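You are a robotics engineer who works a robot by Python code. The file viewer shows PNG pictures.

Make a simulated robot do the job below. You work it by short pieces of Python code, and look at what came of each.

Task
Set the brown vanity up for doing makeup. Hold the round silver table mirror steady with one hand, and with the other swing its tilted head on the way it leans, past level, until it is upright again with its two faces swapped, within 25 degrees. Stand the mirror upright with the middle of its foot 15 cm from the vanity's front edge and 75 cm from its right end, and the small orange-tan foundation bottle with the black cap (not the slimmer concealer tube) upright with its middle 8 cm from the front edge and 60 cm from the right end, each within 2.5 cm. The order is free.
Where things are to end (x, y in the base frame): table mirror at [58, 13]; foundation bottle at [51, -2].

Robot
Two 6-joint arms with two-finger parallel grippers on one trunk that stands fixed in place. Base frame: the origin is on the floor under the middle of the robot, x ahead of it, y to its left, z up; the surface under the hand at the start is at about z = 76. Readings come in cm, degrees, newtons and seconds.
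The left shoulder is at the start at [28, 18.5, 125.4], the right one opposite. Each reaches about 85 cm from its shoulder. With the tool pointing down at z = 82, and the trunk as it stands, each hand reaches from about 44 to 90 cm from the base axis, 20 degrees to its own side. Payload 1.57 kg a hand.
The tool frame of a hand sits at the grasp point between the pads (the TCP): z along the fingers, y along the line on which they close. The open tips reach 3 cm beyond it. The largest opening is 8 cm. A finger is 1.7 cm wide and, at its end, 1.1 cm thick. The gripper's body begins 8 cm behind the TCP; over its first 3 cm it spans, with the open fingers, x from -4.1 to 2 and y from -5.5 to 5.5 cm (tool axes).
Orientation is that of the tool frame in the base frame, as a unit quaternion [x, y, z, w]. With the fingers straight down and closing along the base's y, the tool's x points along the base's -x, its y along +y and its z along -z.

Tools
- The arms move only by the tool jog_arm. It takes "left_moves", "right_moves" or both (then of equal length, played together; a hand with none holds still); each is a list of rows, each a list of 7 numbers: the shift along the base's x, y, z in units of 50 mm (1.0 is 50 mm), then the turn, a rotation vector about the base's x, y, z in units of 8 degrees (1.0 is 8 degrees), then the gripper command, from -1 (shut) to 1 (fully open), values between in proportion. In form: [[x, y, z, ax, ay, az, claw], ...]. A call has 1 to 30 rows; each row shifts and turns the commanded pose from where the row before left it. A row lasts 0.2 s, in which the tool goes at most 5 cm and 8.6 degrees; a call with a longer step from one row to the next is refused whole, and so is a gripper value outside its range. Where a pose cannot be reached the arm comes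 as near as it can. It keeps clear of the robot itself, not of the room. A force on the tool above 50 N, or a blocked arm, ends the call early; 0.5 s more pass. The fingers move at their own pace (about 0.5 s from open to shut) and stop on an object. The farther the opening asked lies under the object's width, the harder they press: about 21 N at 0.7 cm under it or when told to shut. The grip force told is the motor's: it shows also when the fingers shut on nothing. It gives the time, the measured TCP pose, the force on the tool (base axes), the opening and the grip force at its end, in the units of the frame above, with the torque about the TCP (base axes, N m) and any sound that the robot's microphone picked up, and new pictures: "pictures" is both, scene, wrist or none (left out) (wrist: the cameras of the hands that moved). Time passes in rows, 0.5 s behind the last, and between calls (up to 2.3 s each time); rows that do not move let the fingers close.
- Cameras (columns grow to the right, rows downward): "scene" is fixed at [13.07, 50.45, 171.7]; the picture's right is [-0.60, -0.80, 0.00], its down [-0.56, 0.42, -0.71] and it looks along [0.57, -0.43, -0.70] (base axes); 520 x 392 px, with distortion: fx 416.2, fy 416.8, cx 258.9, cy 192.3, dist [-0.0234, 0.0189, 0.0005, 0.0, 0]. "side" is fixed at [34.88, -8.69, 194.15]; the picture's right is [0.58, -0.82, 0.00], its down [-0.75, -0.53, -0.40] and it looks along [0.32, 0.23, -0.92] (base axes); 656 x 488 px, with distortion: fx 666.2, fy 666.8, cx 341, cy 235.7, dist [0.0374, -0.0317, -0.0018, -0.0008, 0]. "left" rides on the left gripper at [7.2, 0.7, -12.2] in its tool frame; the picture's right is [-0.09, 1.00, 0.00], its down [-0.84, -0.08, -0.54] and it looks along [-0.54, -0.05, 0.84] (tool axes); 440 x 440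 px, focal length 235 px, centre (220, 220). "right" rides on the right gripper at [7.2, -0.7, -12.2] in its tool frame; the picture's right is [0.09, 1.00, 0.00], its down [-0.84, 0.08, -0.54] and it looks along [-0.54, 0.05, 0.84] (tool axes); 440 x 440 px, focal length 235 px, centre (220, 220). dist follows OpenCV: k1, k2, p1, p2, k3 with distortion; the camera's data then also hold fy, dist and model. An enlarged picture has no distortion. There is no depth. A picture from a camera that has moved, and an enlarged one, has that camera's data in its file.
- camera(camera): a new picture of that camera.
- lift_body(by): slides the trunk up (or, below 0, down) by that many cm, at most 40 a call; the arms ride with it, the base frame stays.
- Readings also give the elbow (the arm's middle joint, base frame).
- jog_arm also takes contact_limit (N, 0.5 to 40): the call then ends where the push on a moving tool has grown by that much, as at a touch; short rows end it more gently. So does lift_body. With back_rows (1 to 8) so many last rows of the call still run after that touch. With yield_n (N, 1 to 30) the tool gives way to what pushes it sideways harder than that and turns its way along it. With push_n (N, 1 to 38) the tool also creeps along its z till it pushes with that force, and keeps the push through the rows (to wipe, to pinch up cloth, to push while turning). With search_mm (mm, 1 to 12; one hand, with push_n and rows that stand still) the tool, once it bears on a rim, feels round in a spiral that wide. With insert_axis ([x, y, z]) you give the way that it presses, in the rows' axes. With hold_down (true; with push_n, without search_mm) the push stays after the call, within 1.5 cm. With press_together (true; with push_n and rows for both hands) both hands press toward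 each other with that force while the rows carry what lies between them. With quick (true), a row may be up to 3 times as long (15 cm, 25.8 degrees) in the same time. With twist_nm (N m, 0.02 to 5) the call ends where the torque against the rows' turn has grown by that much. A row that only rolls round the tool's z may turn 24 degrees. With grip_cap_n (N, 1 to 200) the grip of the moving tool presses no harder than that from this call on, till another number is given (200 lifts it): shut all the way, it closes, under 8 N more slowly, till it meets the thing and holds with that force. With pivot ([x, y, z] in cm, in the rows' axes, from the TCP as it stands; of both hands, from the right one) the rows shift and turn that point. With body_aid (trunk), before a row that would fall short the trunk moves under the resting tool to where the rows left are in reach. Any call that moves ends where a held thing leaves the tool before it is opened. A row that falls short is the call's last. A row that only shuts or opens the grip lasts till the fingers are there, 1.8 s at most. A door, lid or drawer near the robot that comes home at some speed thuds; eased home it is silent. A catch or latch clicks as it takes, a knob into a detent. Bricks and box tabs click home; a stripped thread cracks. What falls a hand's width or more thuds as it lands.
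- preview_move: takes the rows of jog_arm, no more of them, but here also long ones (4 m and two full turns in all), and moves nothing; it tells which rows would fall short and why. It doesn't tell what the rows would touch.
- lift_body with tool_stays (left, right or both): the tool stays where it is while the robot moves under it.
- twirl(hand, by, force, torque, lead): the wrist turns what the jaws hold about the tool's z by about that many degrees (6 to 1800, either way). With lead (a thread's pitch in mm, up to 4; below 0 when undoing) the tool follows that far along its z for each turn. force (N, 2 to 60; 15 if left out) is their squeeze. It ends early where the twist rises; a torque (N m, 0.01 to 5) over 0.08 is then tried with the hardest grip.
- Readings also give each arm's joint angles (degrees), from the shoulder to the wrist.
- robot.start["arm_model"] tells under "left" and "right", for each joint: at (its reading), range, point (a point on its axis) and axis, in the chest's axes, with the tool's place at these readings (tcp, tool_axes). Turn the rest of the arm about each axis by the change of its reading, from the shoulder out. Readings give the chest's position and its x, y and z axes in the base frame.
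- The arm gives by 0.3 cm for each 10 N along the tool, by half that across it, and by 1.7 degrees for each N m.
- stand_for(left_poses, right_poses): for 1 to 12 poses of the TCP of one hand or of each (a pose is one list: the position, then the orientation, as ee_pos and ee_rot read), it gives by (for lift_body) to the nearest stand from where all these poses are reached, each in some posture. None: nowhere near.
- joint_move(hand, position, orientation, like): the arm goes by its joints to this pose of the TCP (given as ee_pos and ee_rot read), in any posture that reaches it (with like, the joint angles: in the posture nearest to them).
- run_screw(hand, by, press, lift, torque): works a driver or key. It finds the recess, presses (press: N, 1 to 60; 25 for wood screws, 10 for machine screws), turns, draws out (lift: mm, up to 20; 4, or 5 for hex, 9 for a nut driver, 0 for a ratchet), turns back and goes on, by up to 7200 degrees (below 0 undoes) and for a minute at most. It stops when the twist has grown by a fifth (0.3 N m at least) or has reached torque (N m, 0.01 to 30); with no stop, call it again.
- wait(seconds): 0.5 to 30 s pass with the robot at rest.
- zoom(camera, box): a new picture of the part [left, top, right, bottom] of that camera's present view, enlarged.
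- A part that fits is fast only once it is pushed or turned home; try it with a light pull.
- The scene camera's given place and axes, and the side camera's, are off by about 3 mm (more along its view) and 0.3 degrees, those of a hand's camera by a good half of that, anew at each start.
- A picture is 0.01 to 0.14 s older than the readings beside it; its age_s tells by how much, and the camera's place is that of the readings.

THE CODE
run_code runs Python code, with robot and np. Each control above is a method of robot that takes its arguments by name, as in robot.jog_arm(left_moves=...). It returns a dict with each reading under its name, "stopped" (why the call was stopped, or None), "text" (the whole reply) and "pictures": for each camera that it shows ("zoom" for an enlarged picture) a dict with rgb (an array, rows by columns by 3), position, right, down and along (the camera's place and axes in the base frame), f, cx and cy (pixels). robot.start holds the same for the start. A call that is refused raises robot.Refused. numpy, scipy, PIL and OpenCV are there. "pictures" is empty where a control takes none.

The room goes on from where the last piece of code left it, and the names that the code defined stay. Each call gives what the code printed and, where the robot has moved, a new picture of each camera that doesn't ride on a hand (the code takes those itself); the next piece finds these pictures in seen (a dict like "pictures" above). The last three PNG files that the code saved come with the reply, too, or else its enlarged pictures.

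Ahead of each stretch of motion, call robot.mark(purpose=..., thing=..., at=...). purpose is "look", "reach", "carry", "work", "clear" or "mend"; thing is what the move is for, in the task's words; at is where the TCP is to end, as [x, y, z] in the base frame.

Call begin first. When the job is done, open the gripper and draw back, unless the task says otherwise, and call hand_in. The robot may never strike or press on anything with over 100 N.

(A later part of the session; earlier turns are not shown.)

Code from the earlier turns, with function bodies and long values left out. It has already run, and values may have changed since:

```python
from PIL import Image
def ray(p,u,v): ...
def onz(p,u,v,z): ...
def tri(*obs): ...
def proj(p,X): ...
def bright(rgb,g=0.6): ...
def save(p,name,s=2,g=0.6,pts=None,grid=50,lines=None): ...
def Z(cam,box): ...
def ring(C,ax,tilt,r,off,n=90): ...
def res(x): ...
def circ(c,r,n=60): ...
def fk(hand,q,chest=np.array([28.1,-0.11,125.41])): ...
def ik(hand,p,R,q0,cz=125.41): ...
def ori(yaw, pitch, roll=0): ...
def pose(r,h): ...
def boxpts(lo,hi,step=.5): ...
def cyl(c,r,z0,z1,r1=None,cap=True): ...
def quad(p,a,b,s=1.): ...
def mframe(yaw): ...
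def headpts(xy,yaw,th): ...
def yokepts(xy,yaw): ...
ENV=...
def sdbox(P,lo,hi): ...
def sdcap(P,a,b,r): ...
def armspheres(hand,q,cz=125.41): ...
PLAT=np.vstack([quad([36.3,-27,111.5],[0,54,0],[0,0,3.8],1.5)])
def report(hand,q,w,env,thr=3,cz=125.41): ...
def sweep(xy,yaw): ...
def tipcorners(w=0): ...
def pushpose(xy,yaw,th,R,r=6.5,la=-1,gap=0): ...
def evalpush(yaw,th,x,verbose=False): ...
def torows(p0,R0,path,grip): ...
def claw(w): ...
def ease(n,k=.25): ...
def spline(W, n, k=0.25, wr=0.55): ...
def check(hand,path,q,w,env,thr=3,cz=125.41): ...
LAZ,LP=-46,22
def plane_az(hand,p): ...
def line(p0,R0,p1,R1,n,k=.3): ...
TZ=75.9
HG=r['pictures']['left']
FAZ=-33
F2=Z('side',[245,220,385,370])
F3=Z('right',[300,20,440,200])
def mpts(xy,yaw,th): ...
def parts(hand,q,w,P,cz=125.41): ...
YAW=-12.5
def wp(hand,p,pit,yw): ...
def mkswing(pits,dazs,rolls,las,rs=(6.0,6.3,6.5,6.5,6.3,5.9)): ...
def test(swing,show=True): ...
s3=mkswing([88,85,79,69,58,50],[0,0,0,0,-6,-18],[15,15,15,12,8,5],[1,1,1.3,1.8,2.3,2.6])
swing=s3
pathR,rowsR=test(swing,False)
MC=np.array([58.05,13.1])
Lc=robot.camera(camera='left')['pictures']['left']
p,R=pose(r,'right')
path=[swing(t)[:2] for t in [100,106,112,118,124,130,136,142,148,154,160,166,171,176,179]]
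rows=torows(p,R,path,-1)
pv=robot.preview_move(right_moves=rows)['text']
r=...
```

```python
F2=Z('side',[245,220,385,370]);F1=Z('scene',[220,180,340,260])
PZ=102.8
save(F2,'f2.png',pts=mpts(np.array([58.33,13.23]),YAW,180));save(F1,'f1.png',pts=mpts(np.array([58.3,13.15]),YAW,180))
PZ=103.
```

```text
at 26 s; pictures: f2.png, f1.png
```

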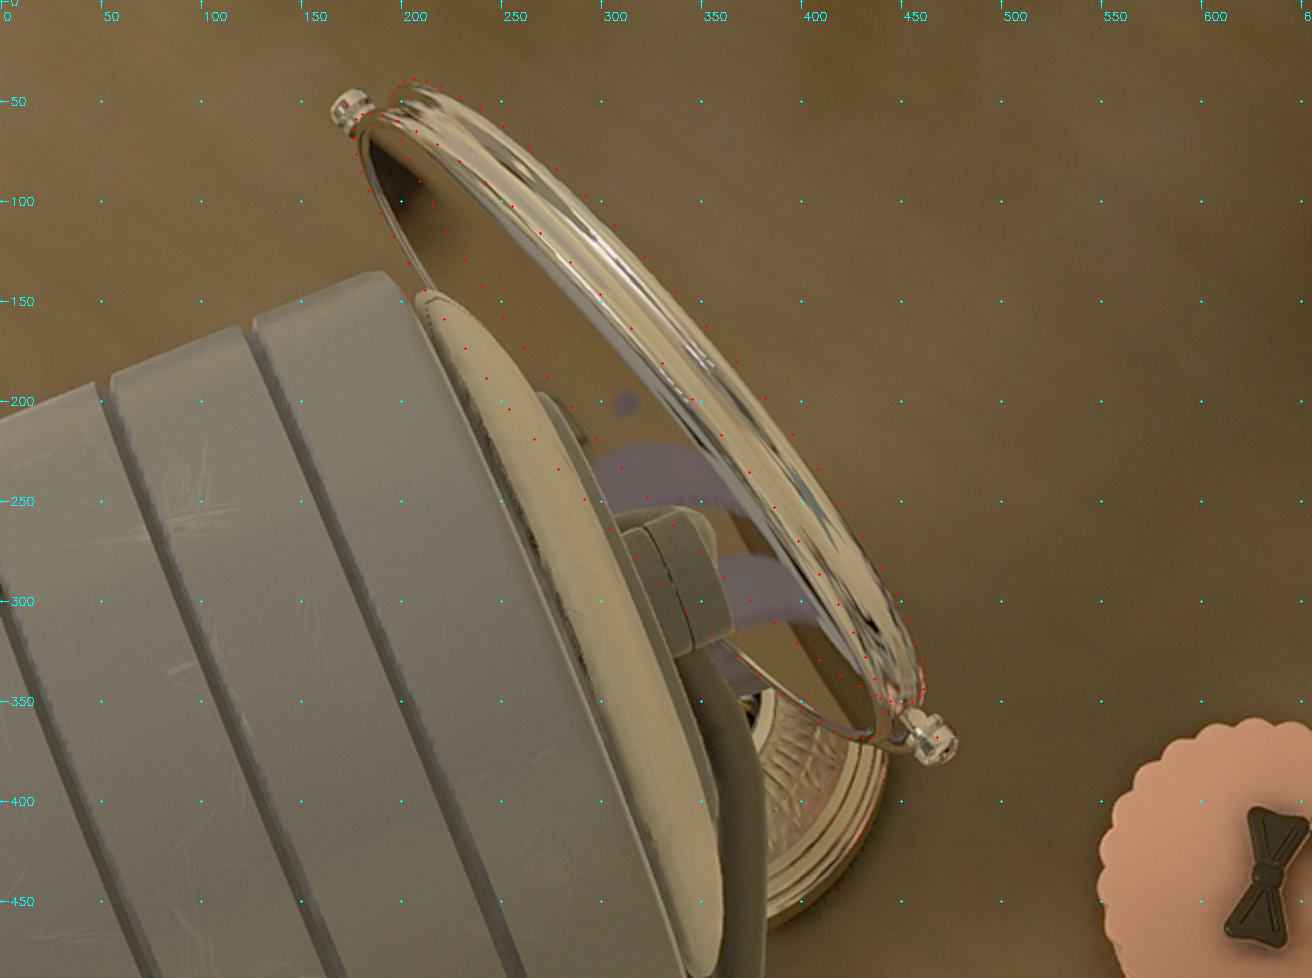

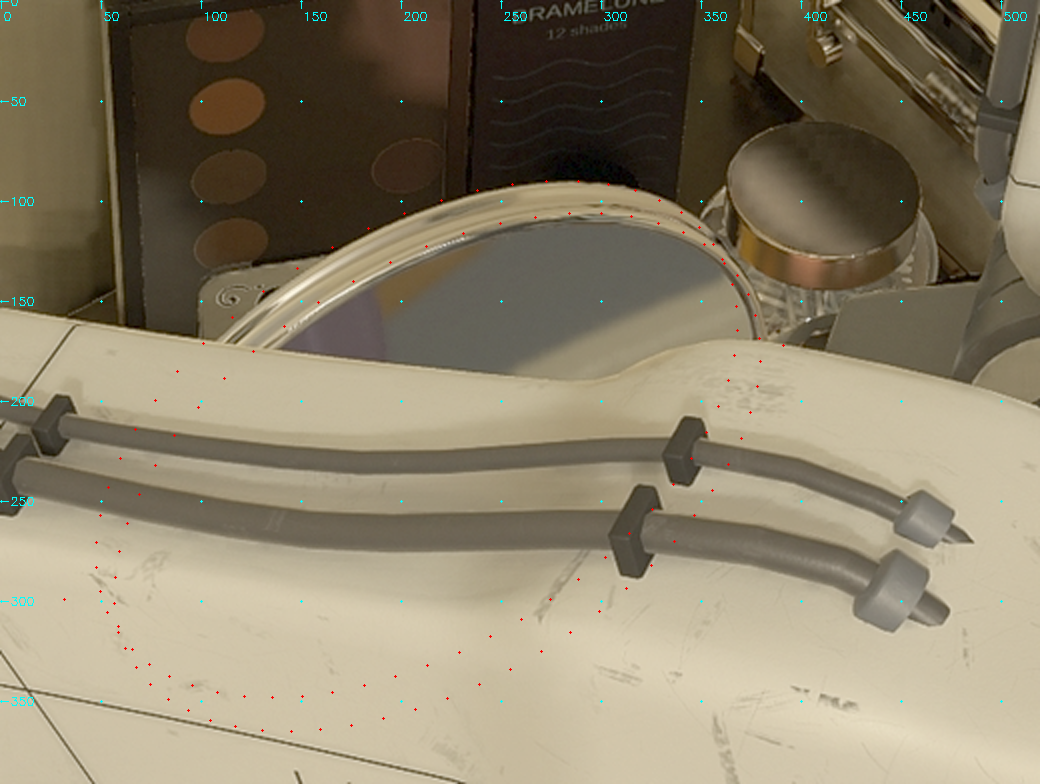

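```python
B0=np.array([76.68,-8.72]);BG=np.array([51.3,-2.0]);BP=69;BAZ=-22;BZ=81.4
RB=ori(BAZ,BP);PB=np.array([*B0,BZ])-1.5*RB[:,2]
BPRE=PB-7.5*RB[:,2]
env1={**ENV,'head':headpts(MC,YAW,180),'yoke':yokepts(MC,YAW),'stand':np.vstack([cyl(MC,6,TZ,80.5,2.5),cyl(MC,.8,80,93)]),'plat':PLAT}
bot={'bottle':cyl(B0,1.65,TZ,84.8)}
p,R=pose(r,'right');o=swing(179)[2];qr=np.array(r['right_joint angles'])
W=[[*p,*o],[52.3,12.3,98.5,29,58,5],[50.3,4,94.5,18,70,3],[53,-4,91.5,3,72,0],[62,-6.3,91,-12,70,0],[70.5,-7,91.3,-20,BP,0],[*BPRE,BAZ,BP,0]]
pathR=spline(W,22,.3);wR=np.clip(np.linspace(-4,7,22),0,5.6)
qb=check('right',pathR,qr,wR,{**env1,**bot},3.5)
print('grasp');qb=check('right',line(BPRE,RB,PB,RB,4),qb,5.6,{**env1,**bot},3.)
check('right',[(PB,RB)],qb,3.3,env1,3.)
for az in (-22,-10,0,10):
    RE=ori(az,BP);PE=np.array([*BG,BZ])-1.5*RE[:,2]
    print('place',az);check('right',[(PE+[0,0,3],RE),(PE,RE)],np.array([-50,60,0,130,30,-40,0.]),5.5,env1,5)
rowsR=torows(p,R,pathR,claw(wR))
print(robot.preview_move(right_moves=rowsR+torows(BPRE,RB,line(BPRE,RB,PB,RB,4),claw(5.6)))['text'])
```

```text
0 [54.9 14.7 99.2] [-60.  46. 134.  28. -39.   5.]  finger-head:0.5 body-head:2.6 finger-yoke:3.4 neck-plat:3.1 fore-plat:2.6
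1 [54.3 14.3 99.1] [-60.  45. 135.  29. -37.   5.]  finger-head:0.8 body-head:3.0 neck-plat:2.8 fore-plat:2.3
2 [53.4 13.6 98.9] [-61.  44. 135.  30. -35.   5.]  finger-head:1.6 neck-plat:2.5 fore-plat:2.0
3 [52.5 12.7 98.6] [-61.  44. 136.  32. -33.   5.]  finger-head:2.4 neck-plat:2.2 fore-plat:1.8
4 [51.8 11.2 98.1] [-61.  43. 137.  32. -30.   6.]  finger-head:2.7 neck-plat:2.3 fore-plat:1.9
5 [51.1  9.1 97. ] [-59.  44. 139.  31. -28.   8.]  finger-head:3.2 finger-yoke:3.4 neck-plat:2.4 fore-plat:2.0
6 [50.5  6.5 95.7] [-57.  46. 141.  28. -27.  11.]  neck-plat:2.6 fore-plat:2.3
7 [50.3  4.  94.5] [-54.  48. 142.  25. -29.  15.]  body-yoke:3.5 neck-plat:3.0 fore-plat:2.5
8 [50.6  1.3 93.4] [-50.  50. 144.  21. -32.  18.]  neck-plat:3.4 fore-plat:3.0
9 [51.5 -1.5 92.3] [-44.  53. 145.  19. -34.  19.]  
10 [52.6 -3.6 91.6] [-39.  54. 144.  18. -35.  19.]  
11 [54.2 -4.7 91.3] [-36.  54. 143.  20. -33.  18.]  
12 [56.9 -5.5 91.1] [-33.  54. 139.  23. -30.  16.]  
13 [59.9 -6.  91. ] [-30.  55. 134.  28. -27.  12.]  
14 [62.7 -6.4 91. ] [-27.  55. 129.  34. -23.   6.]  
15 [65.5 -6.6 91.1] [-25.  55. 124.  43. -20.  -2.]  
16 [68.  -6.8 91.2] [-24.  56. 119.  53. -17. -11.]  
17 [70.  -6.9 91.3] [-23.  56. 115.  63. -16. -22.]  
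18 [71.5 -7.1 91.1] [-22.  58. 112.  71. -15. -30.]  
19 [72.6 -7.3 90.5] [-21.  59. 109.  76. -14. -35.]  
20 [73.3 -7.4 90. ] [-21.  60. 107.  79. -14. -38.]  finger-bottle:3.2
21 [73.7 -7.5 89.8] [-20.  61. 106.  80. -14. -40.]  finger-conc:3.4 finger-bottle:2.9
grasp
0 [74.1 -7.7 88.6] [-20.  63. 104.  79. -14. -39.]  finger-swab:2.4 finger-conc:2.6 finger-bottle:1.9
1 [74.9 -8.  86.3] [-19.  67. 100.  77. -14. -38.]  finger-palettes:2.5 finger-swab:0.8 finger-conc:2.2 finger-bottle:1.2
2 [75.8 -8.4 84. ] [-18.  71.  96.  77. -14. -38.]  finger-palettes:1.6 body-palettes:2.7 finger-holder:1.3 finger-swab:-0.1 finger-conc:2.1 finger-bottle:1.2
3 [76.2 -8.5 82.8] [-18.  73.  93.  77. -14. -39.]  finger-palettes:1.1 body-palettes:2.2 finger-holder:0.7 finger-swab:-0.1 finger-conc:2.1 finger-bottle:1.2
0 [76.2 -8.5 82.8] [-18.  73.  93.  77. -14. -39.]  finger-palettes:1.2 body-palettes:2.2 finger-holder:0.7 finger-swab:1.0 finger-conc:1.4
place -22
0 [50.8 -1.8 85.8] [-52.  66. 134.  40. -32.  38.]  fore-plat:3.7
1 [50.8 -1.8 82.8] [-52.  72. 129.  39. -33.  40.]  fore-plat:4.4
place -10
0 [50.8 -1.9 85.8] [-51.  67. 136.  31. -38.  34.]  fore-plat:3.3
1 [50.8 -1.9 82.8] [-51.  73. 132.  30. -39.  36.]  fore-plat:4.3
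place 0
0 [50.8 -2.  85.8] [-49.  68. 138.  23. -43.  29.]  fore-plat:3.3
1 [50.8 -2.  82.8] [-49.  74. 134.  23. -44.  30.]  fore-plat:4.4
place 10
0 [50.8 -2.1 85.8] [-46.  69. 140.  17. -47.  22.]  fore-plat:3.6
1 [50.8 -2.1 82.8] [-46.  74. 136.  16. -48.  23.]  fore-plat:4.7
every row is in reach
at 26 s; pictures: scene, side
```

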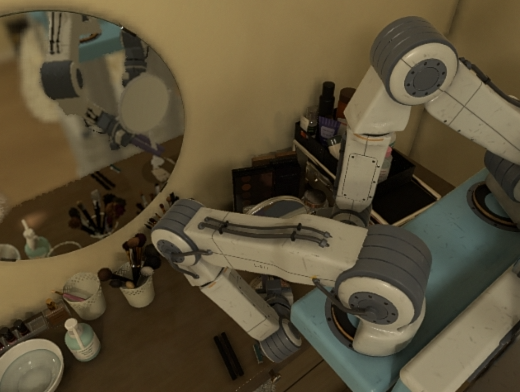

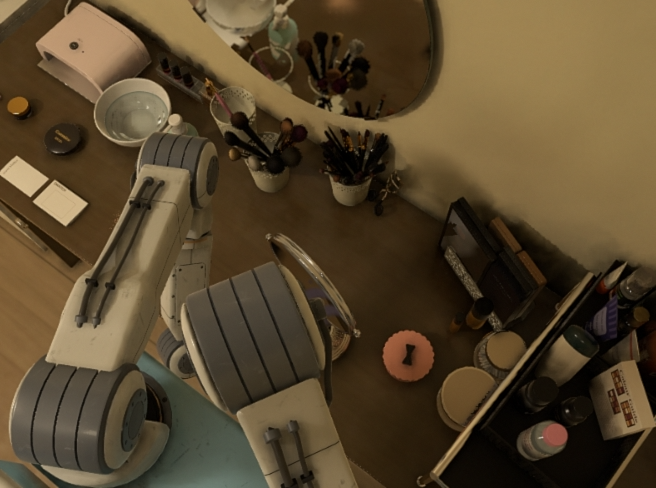

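```python
BAZ=-17;BZ=82.0
RB=ori(BAZ,BP);PB=np.array([*B0,BZ])-1.7*RB[:,2];BPRE=PB-6*RB[:,2]
W=[[*p,*o],[52.6,12.3,98.5,29,58,5],[50.5,4,94.5,18,70.5,3],[53.2,-4,91.5,3,72,0],[62,-6.3,91,-10,70,0],[70.5,-7.1,91.,-16,BP,0],[*BPRE,BAZ,BP,0]]
pathR=spline(W,22,.3);wR=np.clip(np.linspace(-4,7,22),0,4.7)
qb=check('right',pathR,qr,wR,{**env1,**bot},2.5)
check('right',line(BPRE,RB,PB,RB,4),qb,4.7,{**env1,**bot},3.)
rowsR=torows(p,R,pathR,claw(wR))
pv=robot.preview_move(right_moves=rowsR)['text'];print(pv)
if 'every row' in pv:
    robot.mark(purpose='reach',thing='foundation bottle',at=PB.tolist())
    r=robot.jog_arm(right_moves=rowsR,pictures='wrist');print(r['text'])
    bp=np.vstack([circ([*B0,84.8],1.65),circ([*B0,76],1.65),circ([73.15,-6.4,83.6],.83,20),circ([72.8,-15.9,81.3],4.4),circ([72.8,-15.9,83.4],3.4)])
    save(r['pictures']['right'],'h1.png',pts=bp)
    HZ=Z('right',[120,40,320,240]);save(HZ,'hz.png',pts=bp)
```

```text
0 [54.9 14.7 99.2] [-60.  46. 134.  28. -39.   5.]  finger-head:0.4
1 [54.4 14.3 99.1] [-60.  45. 134.  29. -37.   5.]  finger-head:0.7 fore-plat:2.5
2 [53.6 13.6 98.9] [-61.  44. 135.  30. -35.   5.]  finger-head:1.4 fore-plat:2.2
3 [52.8 12.6 98.6] [-61.  44. 136.  31. -33.   5.]  finger-head:2.1 neck-plat:2.5 fore-plat:2.1
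4 [52.1 11.2 98. ] [-60.  44. 137.  32. -30.   6.]  finger-head:2.4 fore-plat:2.2
5 [51.3  9.  97. ] [-58.  44. 138.  31. -27.   7.]  fore-plat:2.4
6 [50.7  6.4 95.7] [-56.  45. 140.  28. -26.  11.]  
7 [50.5  3.9 94.5] [-53.  47. 142.  24. -28.  15.]  
8 [50.9  1.2 93.4] [-49.  50. 144.  21. -31.  17.]  
9 [51.7 -1.6 92.3] [-44.  53. 145.  19. -34.  18.]  
10 [52.9 -3.7 91.6] [-39.  54. 144.  18. -35.  18.]  
11 [54.6 -4.7 91.3] [-36.  54. 142.  20. -33.  18.]  
12 [57.3 -5.5 91.1] [-32.  54. 138.  23. -30.  15.]  
13 [60.4 -6.1 91. ] [-29.  55. 133.  27. -27.  11.]  
14 [63.2 -6.4 91. ] [-26.  55. 129.  32. -23.   5.]  
15 [65.9 -6.7 91. ] [-25.  55. 124.  40. -20.  -2.]  
16 [68.4 -6.9 91. ] [-23.  56. 119.  48. -17. -11.]  
17 [70.4 -7.1 91. ] [-22.  57. 115.  56. -15. -20.]  
18 [71.9 -7.4 90.6] [-21.  58. 111.  62. -14. -26.]  
19 [73.  -7.6 89.9] [-20.  60. 109.  66. -14. -30.]  
20 [73.7 -7.8 89.4] [-19.  61. 107.  68. -13. -33.]  finger-bottle:2.4
21 [74.  -7.9 89.2] [-19.  62. 106.  69. -13. -34.]  finger-bottle:2.0
0 [74.4 -8.  88.2] [-19.  63. 104.  68. -13. -34.]  finger-palettes:2.8 finger-swab:2.1 finger-conc:2.1 finger-bottle:1.2
1 [75.1 -8.2 86.4] [-18.  67. 101.  67. -13. -33.]  finger-palettes:2.0 finger-swab:1.2 finger-conc:1.8 finger-bottle:0.7
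2 [75.8 -8.4 84.5] [-17.  70.  97.  67. -13. -34.]  finger-palettes:1.3 body-palettes:2.5 finger-holder:1.5 finger-swab:0.4 finger-conc:1.7 finger-bottle:0.7
3 [76.1 -8.5 83.6] [-17.  72.  95.  67. -13. -34.]  finger-palettes:0.9 body-palettes:2.2 finger-holder:0.6 finger-swab:0.3 finger-conc:1.7 finger-bottle:0.7
every row is in reach
t: 31.5
left_ee_pos: [57.79, 13.41, 86.35]
left_ee_rot: [0.236, 0.792, -0.16, 0.539]
left_force: [-0.9, -0.8, 0.8]
left_wrist_torque: [0.13, -0.08, -0.01]
left_grip_width: 1.43
left_finger_force: 20.9
left_joint angles: [27.1, 97.7, 0.0, 128.0, -54.0, -94.2, -38.6]
left_elbow: [56.63, 33.14, 117.49]
right_ee_pos: [73.98, -7.67, 89.25]
right_ee_rot: [0.147, 0.972, -0.029, 0.181]
right_force: [0.0, -0.1, 0.4]
right_wrist_torque: [0.0, -0.02, -0.01]
right_grip_width: 4.67
right_finger_force: 0.0
right_joint angles: [-19.1, 61.6, 0.0, 105.7, 70.6, -13.3, -35.6]
right_elbow: [56.91, -8.6, 137.9]
right joints allow a turn about the tool's z of: [210.0, -140.0]
trunk travel left (down, up): [-84.9, 14.1]
chest position: [28.1, -0.11, 125.41]
chest axes: [[1.0, 0.0, 0.0], [0.0, 1.0, 0.0], [0.0, 0.0, 1.0]]
at 32 s; pictures: scene, side, h1.png, hz.png
```

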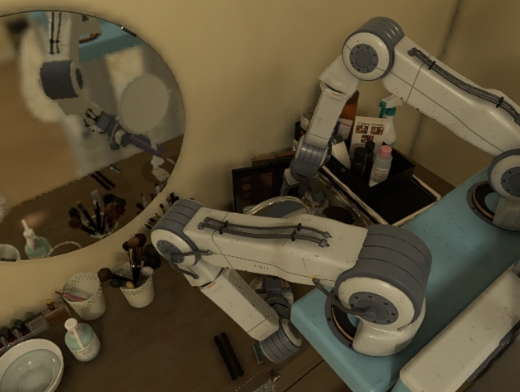

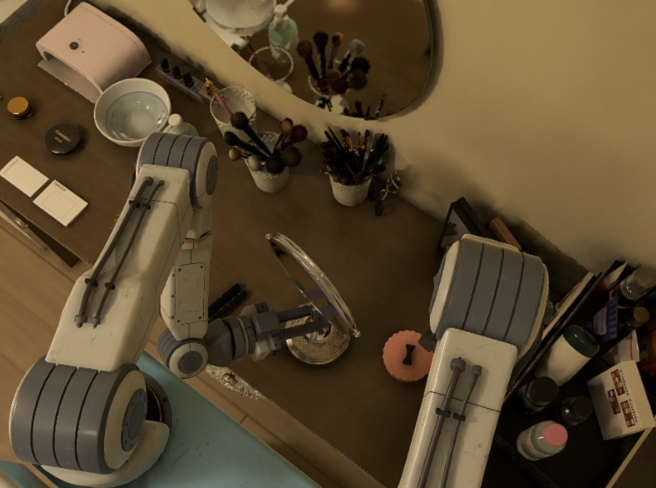

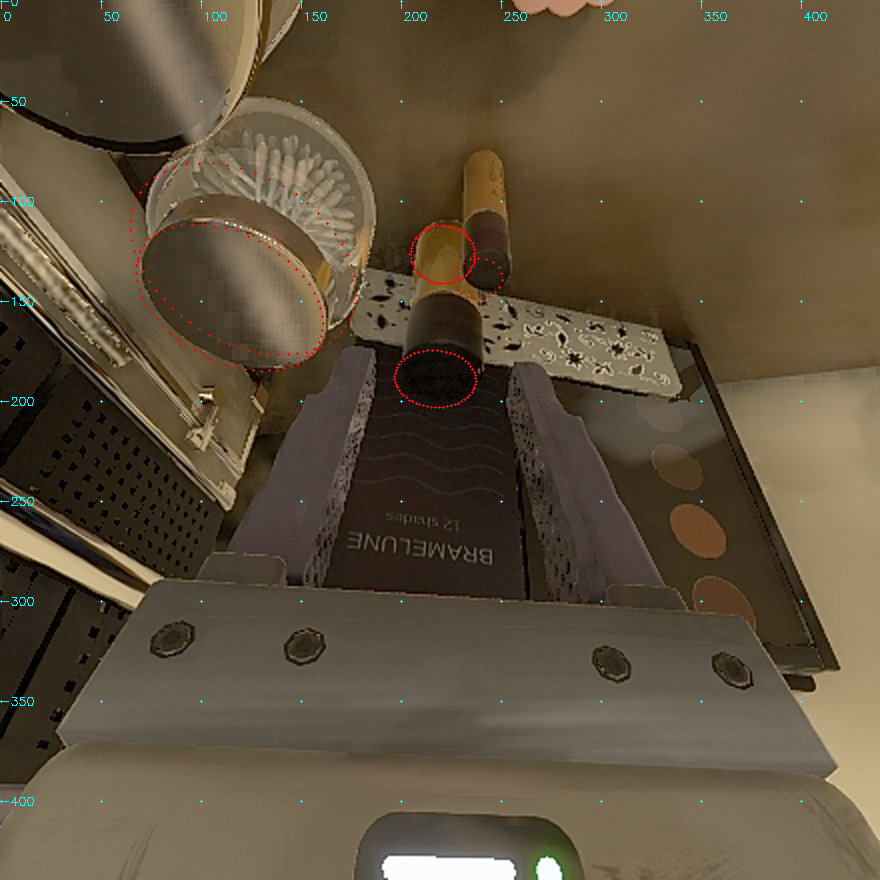

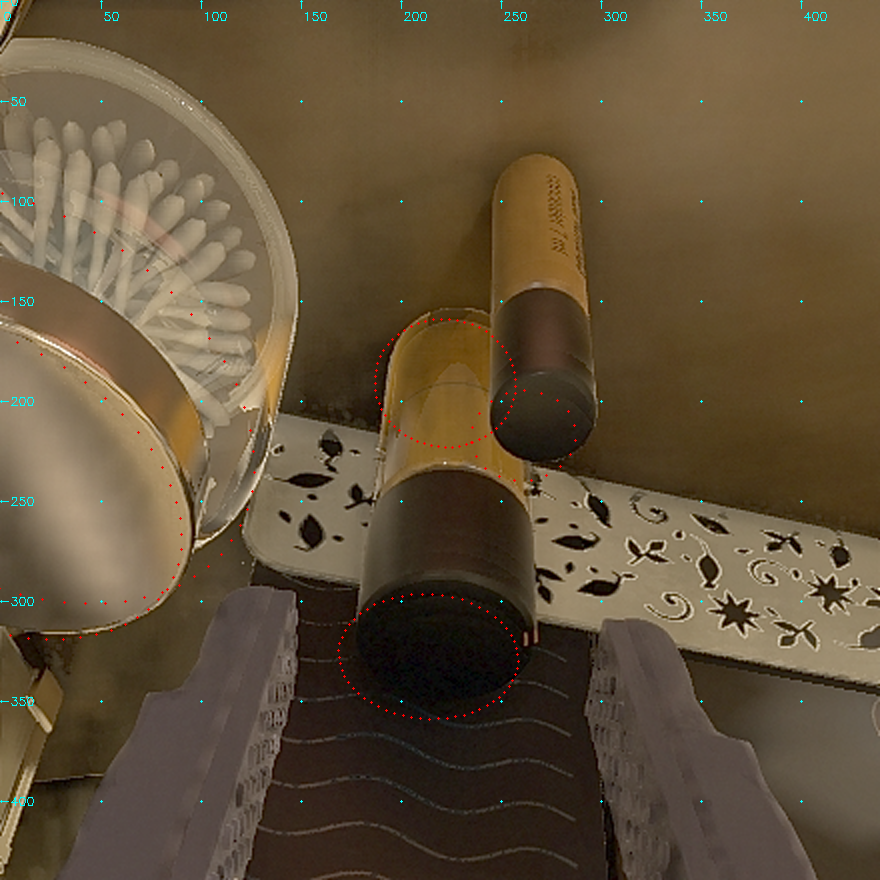

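```python
p,R=pose(r,'right')
tp=proj(HZ,np.array([[.85,-2.335,3],[.85,2.335,3]])@R.T+p);print(tp,tp.mean(0))
dpx=np.array([224,301.5])-tp.mean(0);print(dpx)
b_raw=onz(HZ,222.5,320,84.8);b_cal=onz(HZ,222.5-dpx[0],320,84.8);print(b_raw,b_cal)
B1_=b_cal[:2]
RB=ori(-17,BP);PB=np.array([*B1_,BZ])-1.7*RB[:,2];print(PB,RB.T@(PB-p))
```

```text
[[149.32 298.21]
 [297.92 311.06]] [223.62 304.64]
[ 0.38 -3.14]
[76.23 -8.29 84.8 ] [76.23 -8.3  84.8 ]
[75.64 -8.12 83.59] [0.42 0.05 5.9 ]
at 32 s; pictures: none, as the robot has not moved
```

```python
B1_=np.array([76.32,-8.33]);PB=np.array([*B1_,BZ-.1])-1.7*RB[:,2]
rows=torows(p,R,line(p,R,PB,RB,7),claw(4.7))
r=robot.jog_arm(right_moves=rows,contact_limit=5,pictures='wrist');print(r['stopped'],r['right_ee_pos'],r['right_force'])
Ha=r['pictures']['right']
if not r['stopped']:
    r=robot.jog_arm(right_moves=[[0,0,0,0,0,0,-1]],grip_cap_n=14,pictures='wrist')
print(r['text']);HBG=r['pictures']['right']
Image.fromarray(bright(np.hstack([Ha['rgb'],HBG['rgb']]))).resize((1760,880)).save('h.png')
```

```text
None [75.81, -8.19, 83.52] [-0.1, 0.4, 0.3]
t: 35.4
left_ee_pos: [57.79, 13.41, 86.35]
left_ee_rot: [0.236, 0.792, -0.16, 0.539]
left_force: [-0.5, 0.5, 0.7]
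left_mean force: [-0.48, -0.12, 0.95]
left_wrist_torque: [0.11, -0.02, -0.01]
left_grip_width: 1.43
left_finger_force: 21.0
left_joint angles: [27.1, 97.7, 0.0, 128.0, -54.0, -94.2, -38.6]
left_elbow: [56.63, 33.14, 117.49]
right_ee_pos: [75.91, -8.16, 83.57]
right_ee_rot: [0.144, 0.973, -0.028, 0.18]
right_force: [0.3, -1.0, -0.6]
right_mean force: [-0.15, -0.12, 0.12]
right_wrist_torque: [0.0, -0.02, 0.07]
right_grip_width: 3.26
right_finger_force: 13.3
right_joint angles: [-17.6, 72.0, 0.0, 95.7, 67.1, -13.0, -33.9]
right_elbow: [58.85, -8.49, 132.14]
right joints allow a turn about the tool's z of: [210.0, -140.0]
trunk travel left (down, up): [-84.9, 14.1]
chest position: [28.1, -0.11, 125.41]
chest axes: [[1.0, 0.0, 0.0], [0.0, 1.0, 0.0], [0.0, 0.0, 1.0]]
at 35 s; pictures: scene, side, h.png
```

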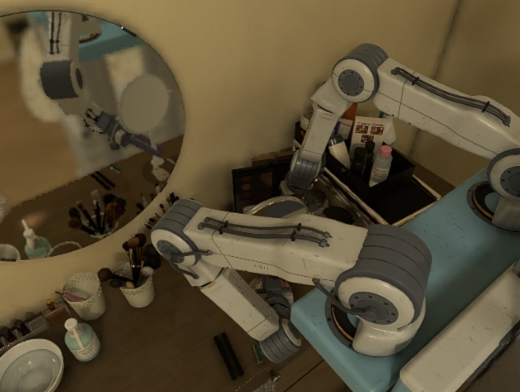

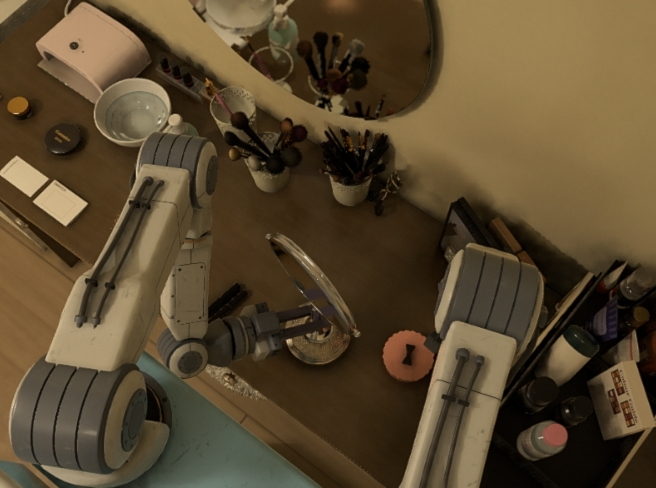

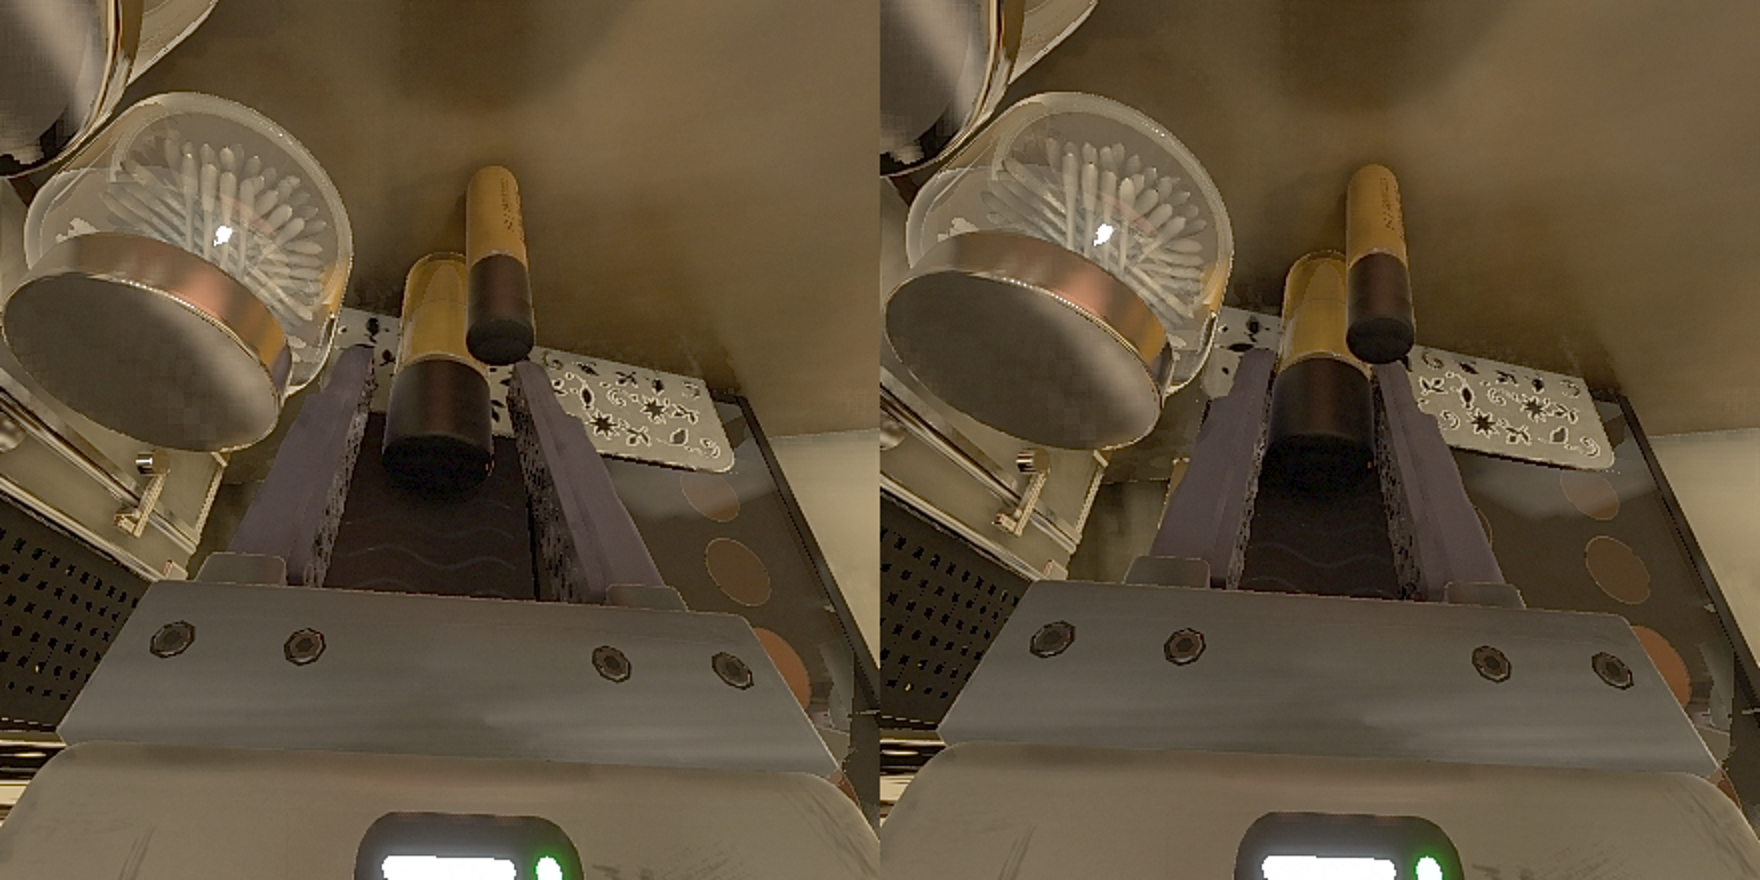

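```python
pb,Rb=pose(r,'right');boff=Rb.T@(np.array([76.35,-8.3,76.])-pb)
EAZ=-8;RE=ori(EAZ,BP);PE=np.array([*BG,76.])-RE@boff;print(PE)
W=[[*pb,-17,BP,0],[*(pb+[-.3,.05,6]),-17,BP,0],[*(pb+[-1.3,.3,10.2]),-17,BP,0],[69,-7,94.2,-15,BP,0],[60,-6,91.8,-11,BP,0],[53.3,-3.8,89,EAZ,BP,0],[*(PE+[.3,-.2,2.6]),EAZ,BP,0],[*(PE+[0,0,.8]),EAZ,BP,0]]
path=spline(W,22,.3)
check('right',path,np.array(r['right_joint angles']),3.3,env1,3)
for i,(pp,RR) in enumerate(path):
    b=pp+RR@boff;o=[]
    for k,P in env1.items():
        d=np.stack([np.linalg.norm(P[:,:2]-b[:2],axis=1)-1.65,np.abs(P[:,2]-b[2]-4.4)-4.4],1);d=(np.linalg.norm(np.maximum(d,0),axis=1)+np.minimum(d.max(1),0)).min()
        if d<3:o.append((k,round(float(d),1)))
    if o:print('bottle',i,b.round(1),o)
rows=torows(pb,Rb,path,-1)
pv=robot.preview_move(right_moves=rows+[[0,0,-.2,0,0,0,-1]])['text'];print(pv)
```

```text
[50.84 -1.95 83.57]
0 [75.9 -8.2 84. ] [-18.  71.  96.  68. -13. -34.]  finger-palettes:1.4 body-palettes:2.5 finger-holder:1.1 finger-swab:1.3 finger-conc:1.4
1 [75.9 -8.2 84.7] [-18.  70.  97.  69. -13. -36.]  finger-palettes:1.4 body-palettes:2.5 finger-holder:1.7 finger-swab:1.4 finger-conc:1.7
2 [75.9 -8.2 85.8] [-18.  68.  98.  71. -12. -38.]  finger-palettes:1.5 body-palettes:2.8 finger-holder:2.7 finger-swab:1.9 finger-conc:2.1
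3 [75.8 -8.1 87.2] [-18.  66. 100.  74. -12. -41.]  finger-palettes:1.5 finger-swab:2.4 finger-conc:2.6
4 [75.7 -8.1 89. ] [-18.  63. 102.  79. -12. -45.]  finger-palettes:1.7
5 [75.4 -8.1 91.5] [-18.  59. 105.  86. -12. -52.]  finger-palettes:2.0
6 [74.7 -7.9 93.7] [-19.  55. 108.  91. -12. -57.]  finger-palettes:2.7
7 [73.1 -7.6 94. ] [-20.  53. 111.  81. -12. -47.]  
8 [70.4 -7.2 94.2] [-21.  52. 117.  66. -14. -30.]  
9 [68.  -6.9 94.1] [-23.  50. 122.  54. -16. -17.]  
10 [65.7 -6.6 93.7] [-25.  50. 126.  45. -19.  -7.]  
11 [63.4 -6.4 93. ] [-27.  51. 130.  38. -22.   2.]  
12 [61.2 -6.2 92.2] [-29.  53. 133.  33. -26.   9.]  
13 [59.  -5.8 91.5] [-32.  54. 136.  30. -29.  14.]  
14 [56.7 -5.2 90.7] [-35.  56. 138.  28. -33.  19.]  
15 [54.6 -4.4 89.8] [-40.  58. 140.  27. -36.  23.]  
16 [53.  -3.6 88.8] [-43.  61. 140.  27. -38.  27.]  
17 [51.9 -2.8 87.6] [-47.  64. 139.  28. -38.  30.]  
18 [51.2 -2.2 86.4] [-49.  66. 137.  29. -39.  32.]  
19 [51.  -2.  85.5] [-50.  68. 136.  29. -39.  33.]  
20 [50.9 -2.  84.7] [-50.  69. 135.  29. -40.  34.]  
21 [50.8 -1.9 84.4] [-50.  70. 135.  28. -40.  34.]  
bottle 0 [76.4 -8.3 76.4] [('palettes', 1.4), ('holder', 1.0), ('swab', 2.4), ('conc', 1.2)]
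bottle 1 [76.3 -8.3 77.1] [('palettes', 1.4), ('holder', 1.0), ('swab', 2.4), ('conc', 1.2)]
bottle 2 [76.3 -8.3 78.2] [('palettes', 1.5), ('holder', 1.1), ('swab', 2.4), ('conc', 1.2)]
bottle 3 [76.2 -8.3 79.7] [('palettes', 1.6), ('holder', 1.1), ('swab', 2.4), ('conc', 1.1)]
bottle 4 [76.1 -8.2 81.5] [('palettes', 1.7), ('holder', 1.4), ('swab', 2.3), ('conc', 1.0)]
bottle 5 [75.8 -8.2 83.9] [('palettes', 2.0), ('conc', 0.8)]
bottle 6 [75.2 -8.  86.1] [('palettes', 2.7), ('conc', 2.5)]
bottle 7 [73.6 -7.7 86.4] [('conc', 2.8)]
bottle 12 [61.6 -6.3 84.6] [('jar', 2.7)]
every row is in reach
at 35 s; pictures: scene, side
```

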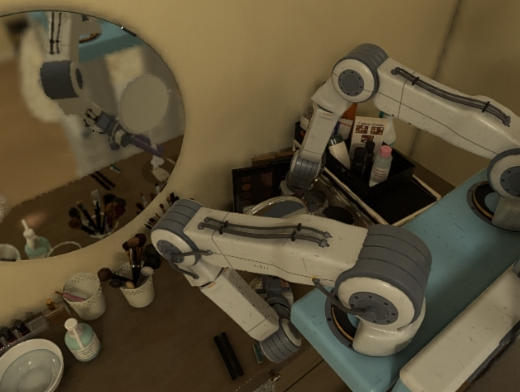

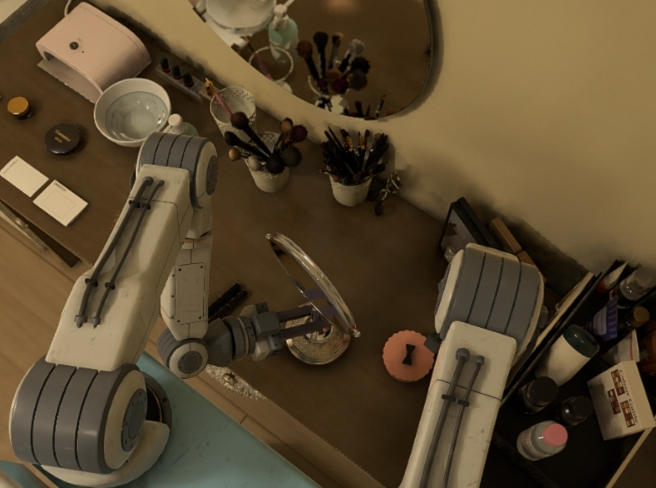

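```python
W=[[*pb,-17,BP,0],[*(pb+[0,0,8]),-17,BP,0],[*(pb+[-1.0,.25,11.2]),-17,BP,0],[69,-6.8,94.9,-15,BP,0],[60,-5.8,92,-11,BP,0],[53.3,-3.8,89,EAZ,BP,0],[*(PE+[.3,-.2,2.6]),EAZ,BP,0],[*(PE+[0,0,.8]),EAZ,BP,0]]
path=spline(W,24,.3);rows=torows(pb,Rb,path,-1)
pv=robot.preview_move(right_moves=rows)['text'];print(pv)
if 'every row' in pv:
    robot.mark(purpose='carry',thing='foundation bottle',at=PE.tolist())
    r=robot.jog_arm(right_moves=rows,pictures='wrist');print(r['text'])
    Image.fromarray(bright(np.hstack([HBG['rgb'],r['pictures']['right']['rgb']]))).resize((1760,880)).save('h.png')
```

```text
every row is in reach
t: 40.7
left_ee_pos: [57.79, 13.41, 86.35]
left_ee_rot: [0.234, 0.793, -0.159, 0.539]
left_force: [-0.4, -0.6, 1.3]
left_wrist_torque: [0.05, -0.09, 0.05]
left_grip_width: 1.43
left_finger_force: 21.8
left_joint angles: [27.1, 97.7, 0.0, 128.0, -54.0, -94.3, -38.5]
left_elbow: [56.63, 33.14, 117.49]
right_ee_pos: [50.59, -1.99, 84.39]
right_ee_rot: [0.068, 0.981, -0.012, 0.183]
right_force: [0.0, 0.2, -0.8]
right_wrist_torque: [-0.01, 0.0, 0.0]
right_grip_width: 3.26
right_finger_force: 12.9
right_joint angles: [-50.3, 70.3, 0.0, 135.1, 28.2, -40.5, 34.3]
right_elbow: [48.33, 5.92, 133.11]
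right joints allow a turn about the tool's z of: [130.0, -200.0]
trunk travel left (down, up): [-84.9, 14.1]
chest position: [28.1, -0.1, 125.42]
chest axes: [[1.0, 0.0, -0.0001], [0.0, 1.0, 0.0], [0.0001, 0.0, 1.0]]
at 41 s; pictures: scene, side, h.png
```

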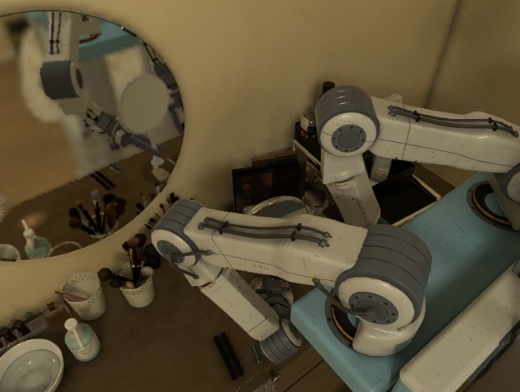

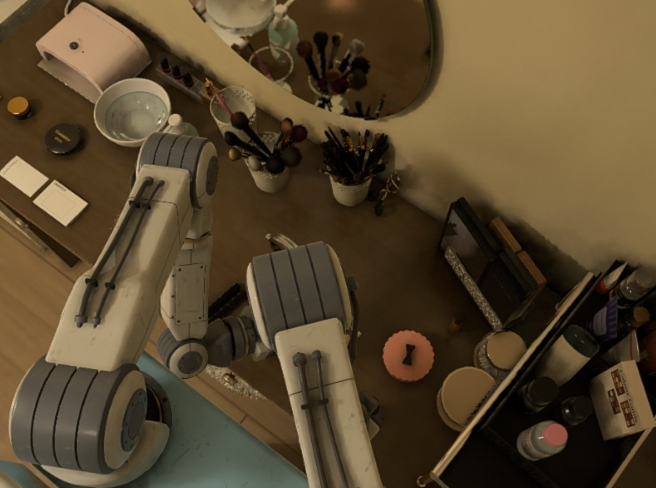

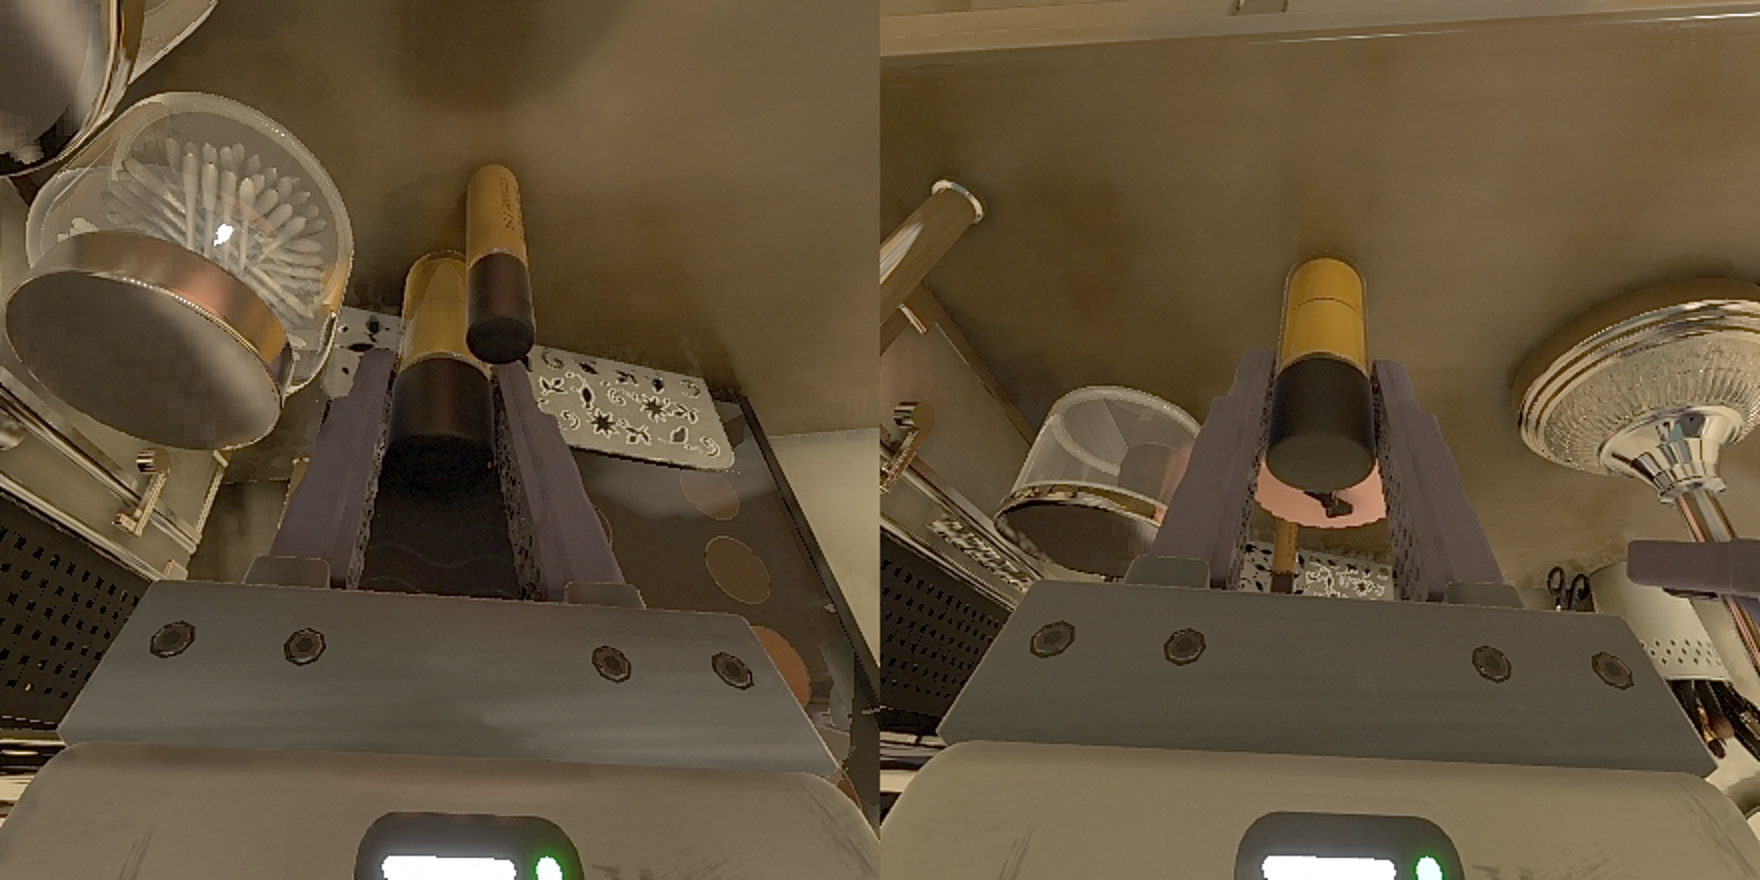

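```python
Hc=r['pictures']['right'];print('edge',onz(Hc,220,18,76),onz(Hc,400,7,76))
rows=[[.012,0,-.06,0,0,0,-1],[.008,0,-.05,0,0,0,-1],[0,0,-.035,0,0,0,-1],[0,0,-.022,0,0,0,-1],[0,0,-.018,0,0,0,-1]]
r=robot.jog_arm(right_moves=rows,contact_limit=3,pictures='wrist');print(r['text'])
p,R=pose(r,'right');print('bottle',p+R@boff)
pl_,Rl_=pose(r,'left')
env2={**env1,'bottle':cyl((p+R@boff)[:2],1.65,TZ,84.8)}
WR=[[*p,EAZ,BP,0],[*(p+[-.6,0,5]),EAZ,72,0],[*(p+[-1.3,-1,10.5]),EAZ,78,0]]
WL=[[*pl_,FAZ,LP,0],[*(pl_-4.5*Rl_[:,2]),FAZ-1,LP+3,0],[51.5,20,90,-42,34,0]]
pR=[(p,R)]*3+spline(WR,10,.35);pL=[(pl_,Rl_)]*3+spline(WL,10,.35)
wR=[4,5,6]+[6]*10;wL=[2.2,3.5,5]+[5.5]*10
check('right',pR,np.array(r['right_joint angles']),wR,env2,4);check('left',pL,np.array(r['left_joint angles']),wL,env2,4)
rR=torows(p,R,pR,claw(np.array(wR)));rL=torows(pl_,Rl_,pL,claw(np.array(wL)))
print(robot.preview_move(right_moves=rR,left_moves=rL)['text'])
```

```text
edge [43.53 -1.85 76.  ] [43.52  7.91 76.  ]
t: 42.4
left_ee_pos: [57.85, 13.4, 86.39]
left_ee_rot: [0.236, 0.793, -0.16, 0.538]
left_force: [-0.5, -0.2, -3.5]
left_wrist_torque: [0.08, -0.08, 0.04]
left_grip_width: 1.43
left_finger_force: 21.3
left_joint angles: [27.2, 97.7, 0.0, 128.0, -54.1, -94.3, -38.6]
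left_elbow: [56.65, 32.97, 117.5]
right_ee_pos: [50.73, -2.0, 83.41]
right_ee_rot: [0.068, 0.981, -0.012, 0.183]
right_force: [-0.4, -0.4, 0.3]
right_wrist_torque: [0.01, 0.01, -0.01]
right_grip_width: 3.26
right_finger_force: 13.0
right_joint angles: [-50.2, 71.8, 0.0, 133.8, 28.0, -40.7, 34.4]
right_elbow: [48.8, 6.34, 132.36]
right joints allow a turn about the tool's z of: [130.0, -200.0]
trunk travel left (down, up): [-84.9, 14.1]
chest position: [28.11, -0.1, 125.4]
chest axes: [[1.0, 0.0, -0.0001], [0.0, 1.0, -0.0001], [0.0001, 0.0001, 1.0]]
stopped in row 5 (right hand): the force on the tool changed by as much as was asked; the commanded pose now lies on the row's line, as far along as the tool got
bottle [51.21 -2.04 75.84]
0 [50.7 -2.  83.4] [-50.  72. 134.  28. -41.  35.]  fore-plat:4.0 finger-bottle:0.4
1 [50.7 -2.  83.4] [-50.  72. 134.  28. -41.  35.]  fore-plat:4.0 finger-bottle:0.9
2 [50.7 -2.  83.4] [-50.  72. 134.  28. -41.  35.]  fore-plat:4.0 finger-bottle:1.4
3 [50.7 -2.  83.8] [-50.  71. 134.  28. -40.  34.]  fore-plat:3.9 finger-bottle:1.4
4 [50.6 -2.  84.5] [-50.  70. 135.  28. -39.  34.]  fore-plat:3.7 finger-bottle:1.4
5 [50.5 -2.  85.7] [-50.  67. 137.  28. -38.  34.]  fore-plat:3.4 finger-bottle:1.4
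6 [50.3 -2.  87.2] [-50.  64. 139.  28. -36.  33.]  fore-plat:3.1 finger-bottle:1.3
7 [50.1 -2.  88.7] [-49.  60. 141.  27. -34.  32.]  neck-plat:3.8 fore-plat:2.9 finger-bottle:1.6
8 [49.9 -2.1 90.2] [-48.  57. 142.  27. -31.  32.]  neck-plat:3.6 fore-plat:3.1 finger-bottle:2.7
9 [49.7 -2.4 91.7] [-47.  53. 144.  26. -28.  30.]  neck-plat:3.9 fore-plat:3.6 finger-bottle:4.0
10 [49.6 -2.7 92.8] [-46.  50. 145.  26. -25.  29.]  fore-plat:3.9
11 [49.5 -2.9 93.6] [-45.  48. 146.  25. -24.  28.]  
12 [49.4 -3.  93.9] [-44.  47. 146.  25. -23.  28.]  
0 [57.8 13.4 86.4] [ 28.  97. 128. -54. -94. -39.]  finger-stand:0.2 upper-plat:2.6
1 [57.8 13.4 86.4] [ 28.  97. 128. -54. -94. -39.]  finger-stand:0.8 upper-plat:2.6
2 [57.8 13.4 86.4] [ 28.  97. 128. -54. -94. -39.]  finger-stand:1.6 upper-plat:2.6
3 [57.5 13.6 86.5] [ 29.  97. 129. -55. -93. -39.]  finger-stand:1.9 upper-plat:2.6
4 [56.8 13.9 86.8] [ 31.  97. 130. -56. -92. -41.]  finger-stand:1.9 upper-plat:2.6
5 [55.8 14.6 87.3] [ 36.  96. 132. -59. -89. -44.]  finger-stand:1.9 upper-plat:2.6
6 [54.6 15.4 87.9] [ 41.  95. 134. -62. -84. -47.]  finger-stand:2.2 upper-plat:2.7
7 [53.8 16.3 88.4] [ 46.  93. 136. -64. -80. -49.]  finger-stand:2.6 upper-plat:3.1
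8 [52.9 17.3 88.9] [ 50.  90. 137. -67. -74. -50.]  finger-stand:3.5 upper-plat:3.8
9 [52.3 18.3 89.4] [ 53.  87. 138. -69. -68. -50.]  
10 [51.8 19.2 89.7] [ 55.  84. 139. -70. -64. -49.]  
11 [51.6 19.7 89.9] [ 56.  82. 139. -71. -61. -48.]  
12 [51.5 20.  90. ] [ 56.  81. 139. -72. -60. -47.]  
every row is in reach
at 42 s; pictures: scene, side
```

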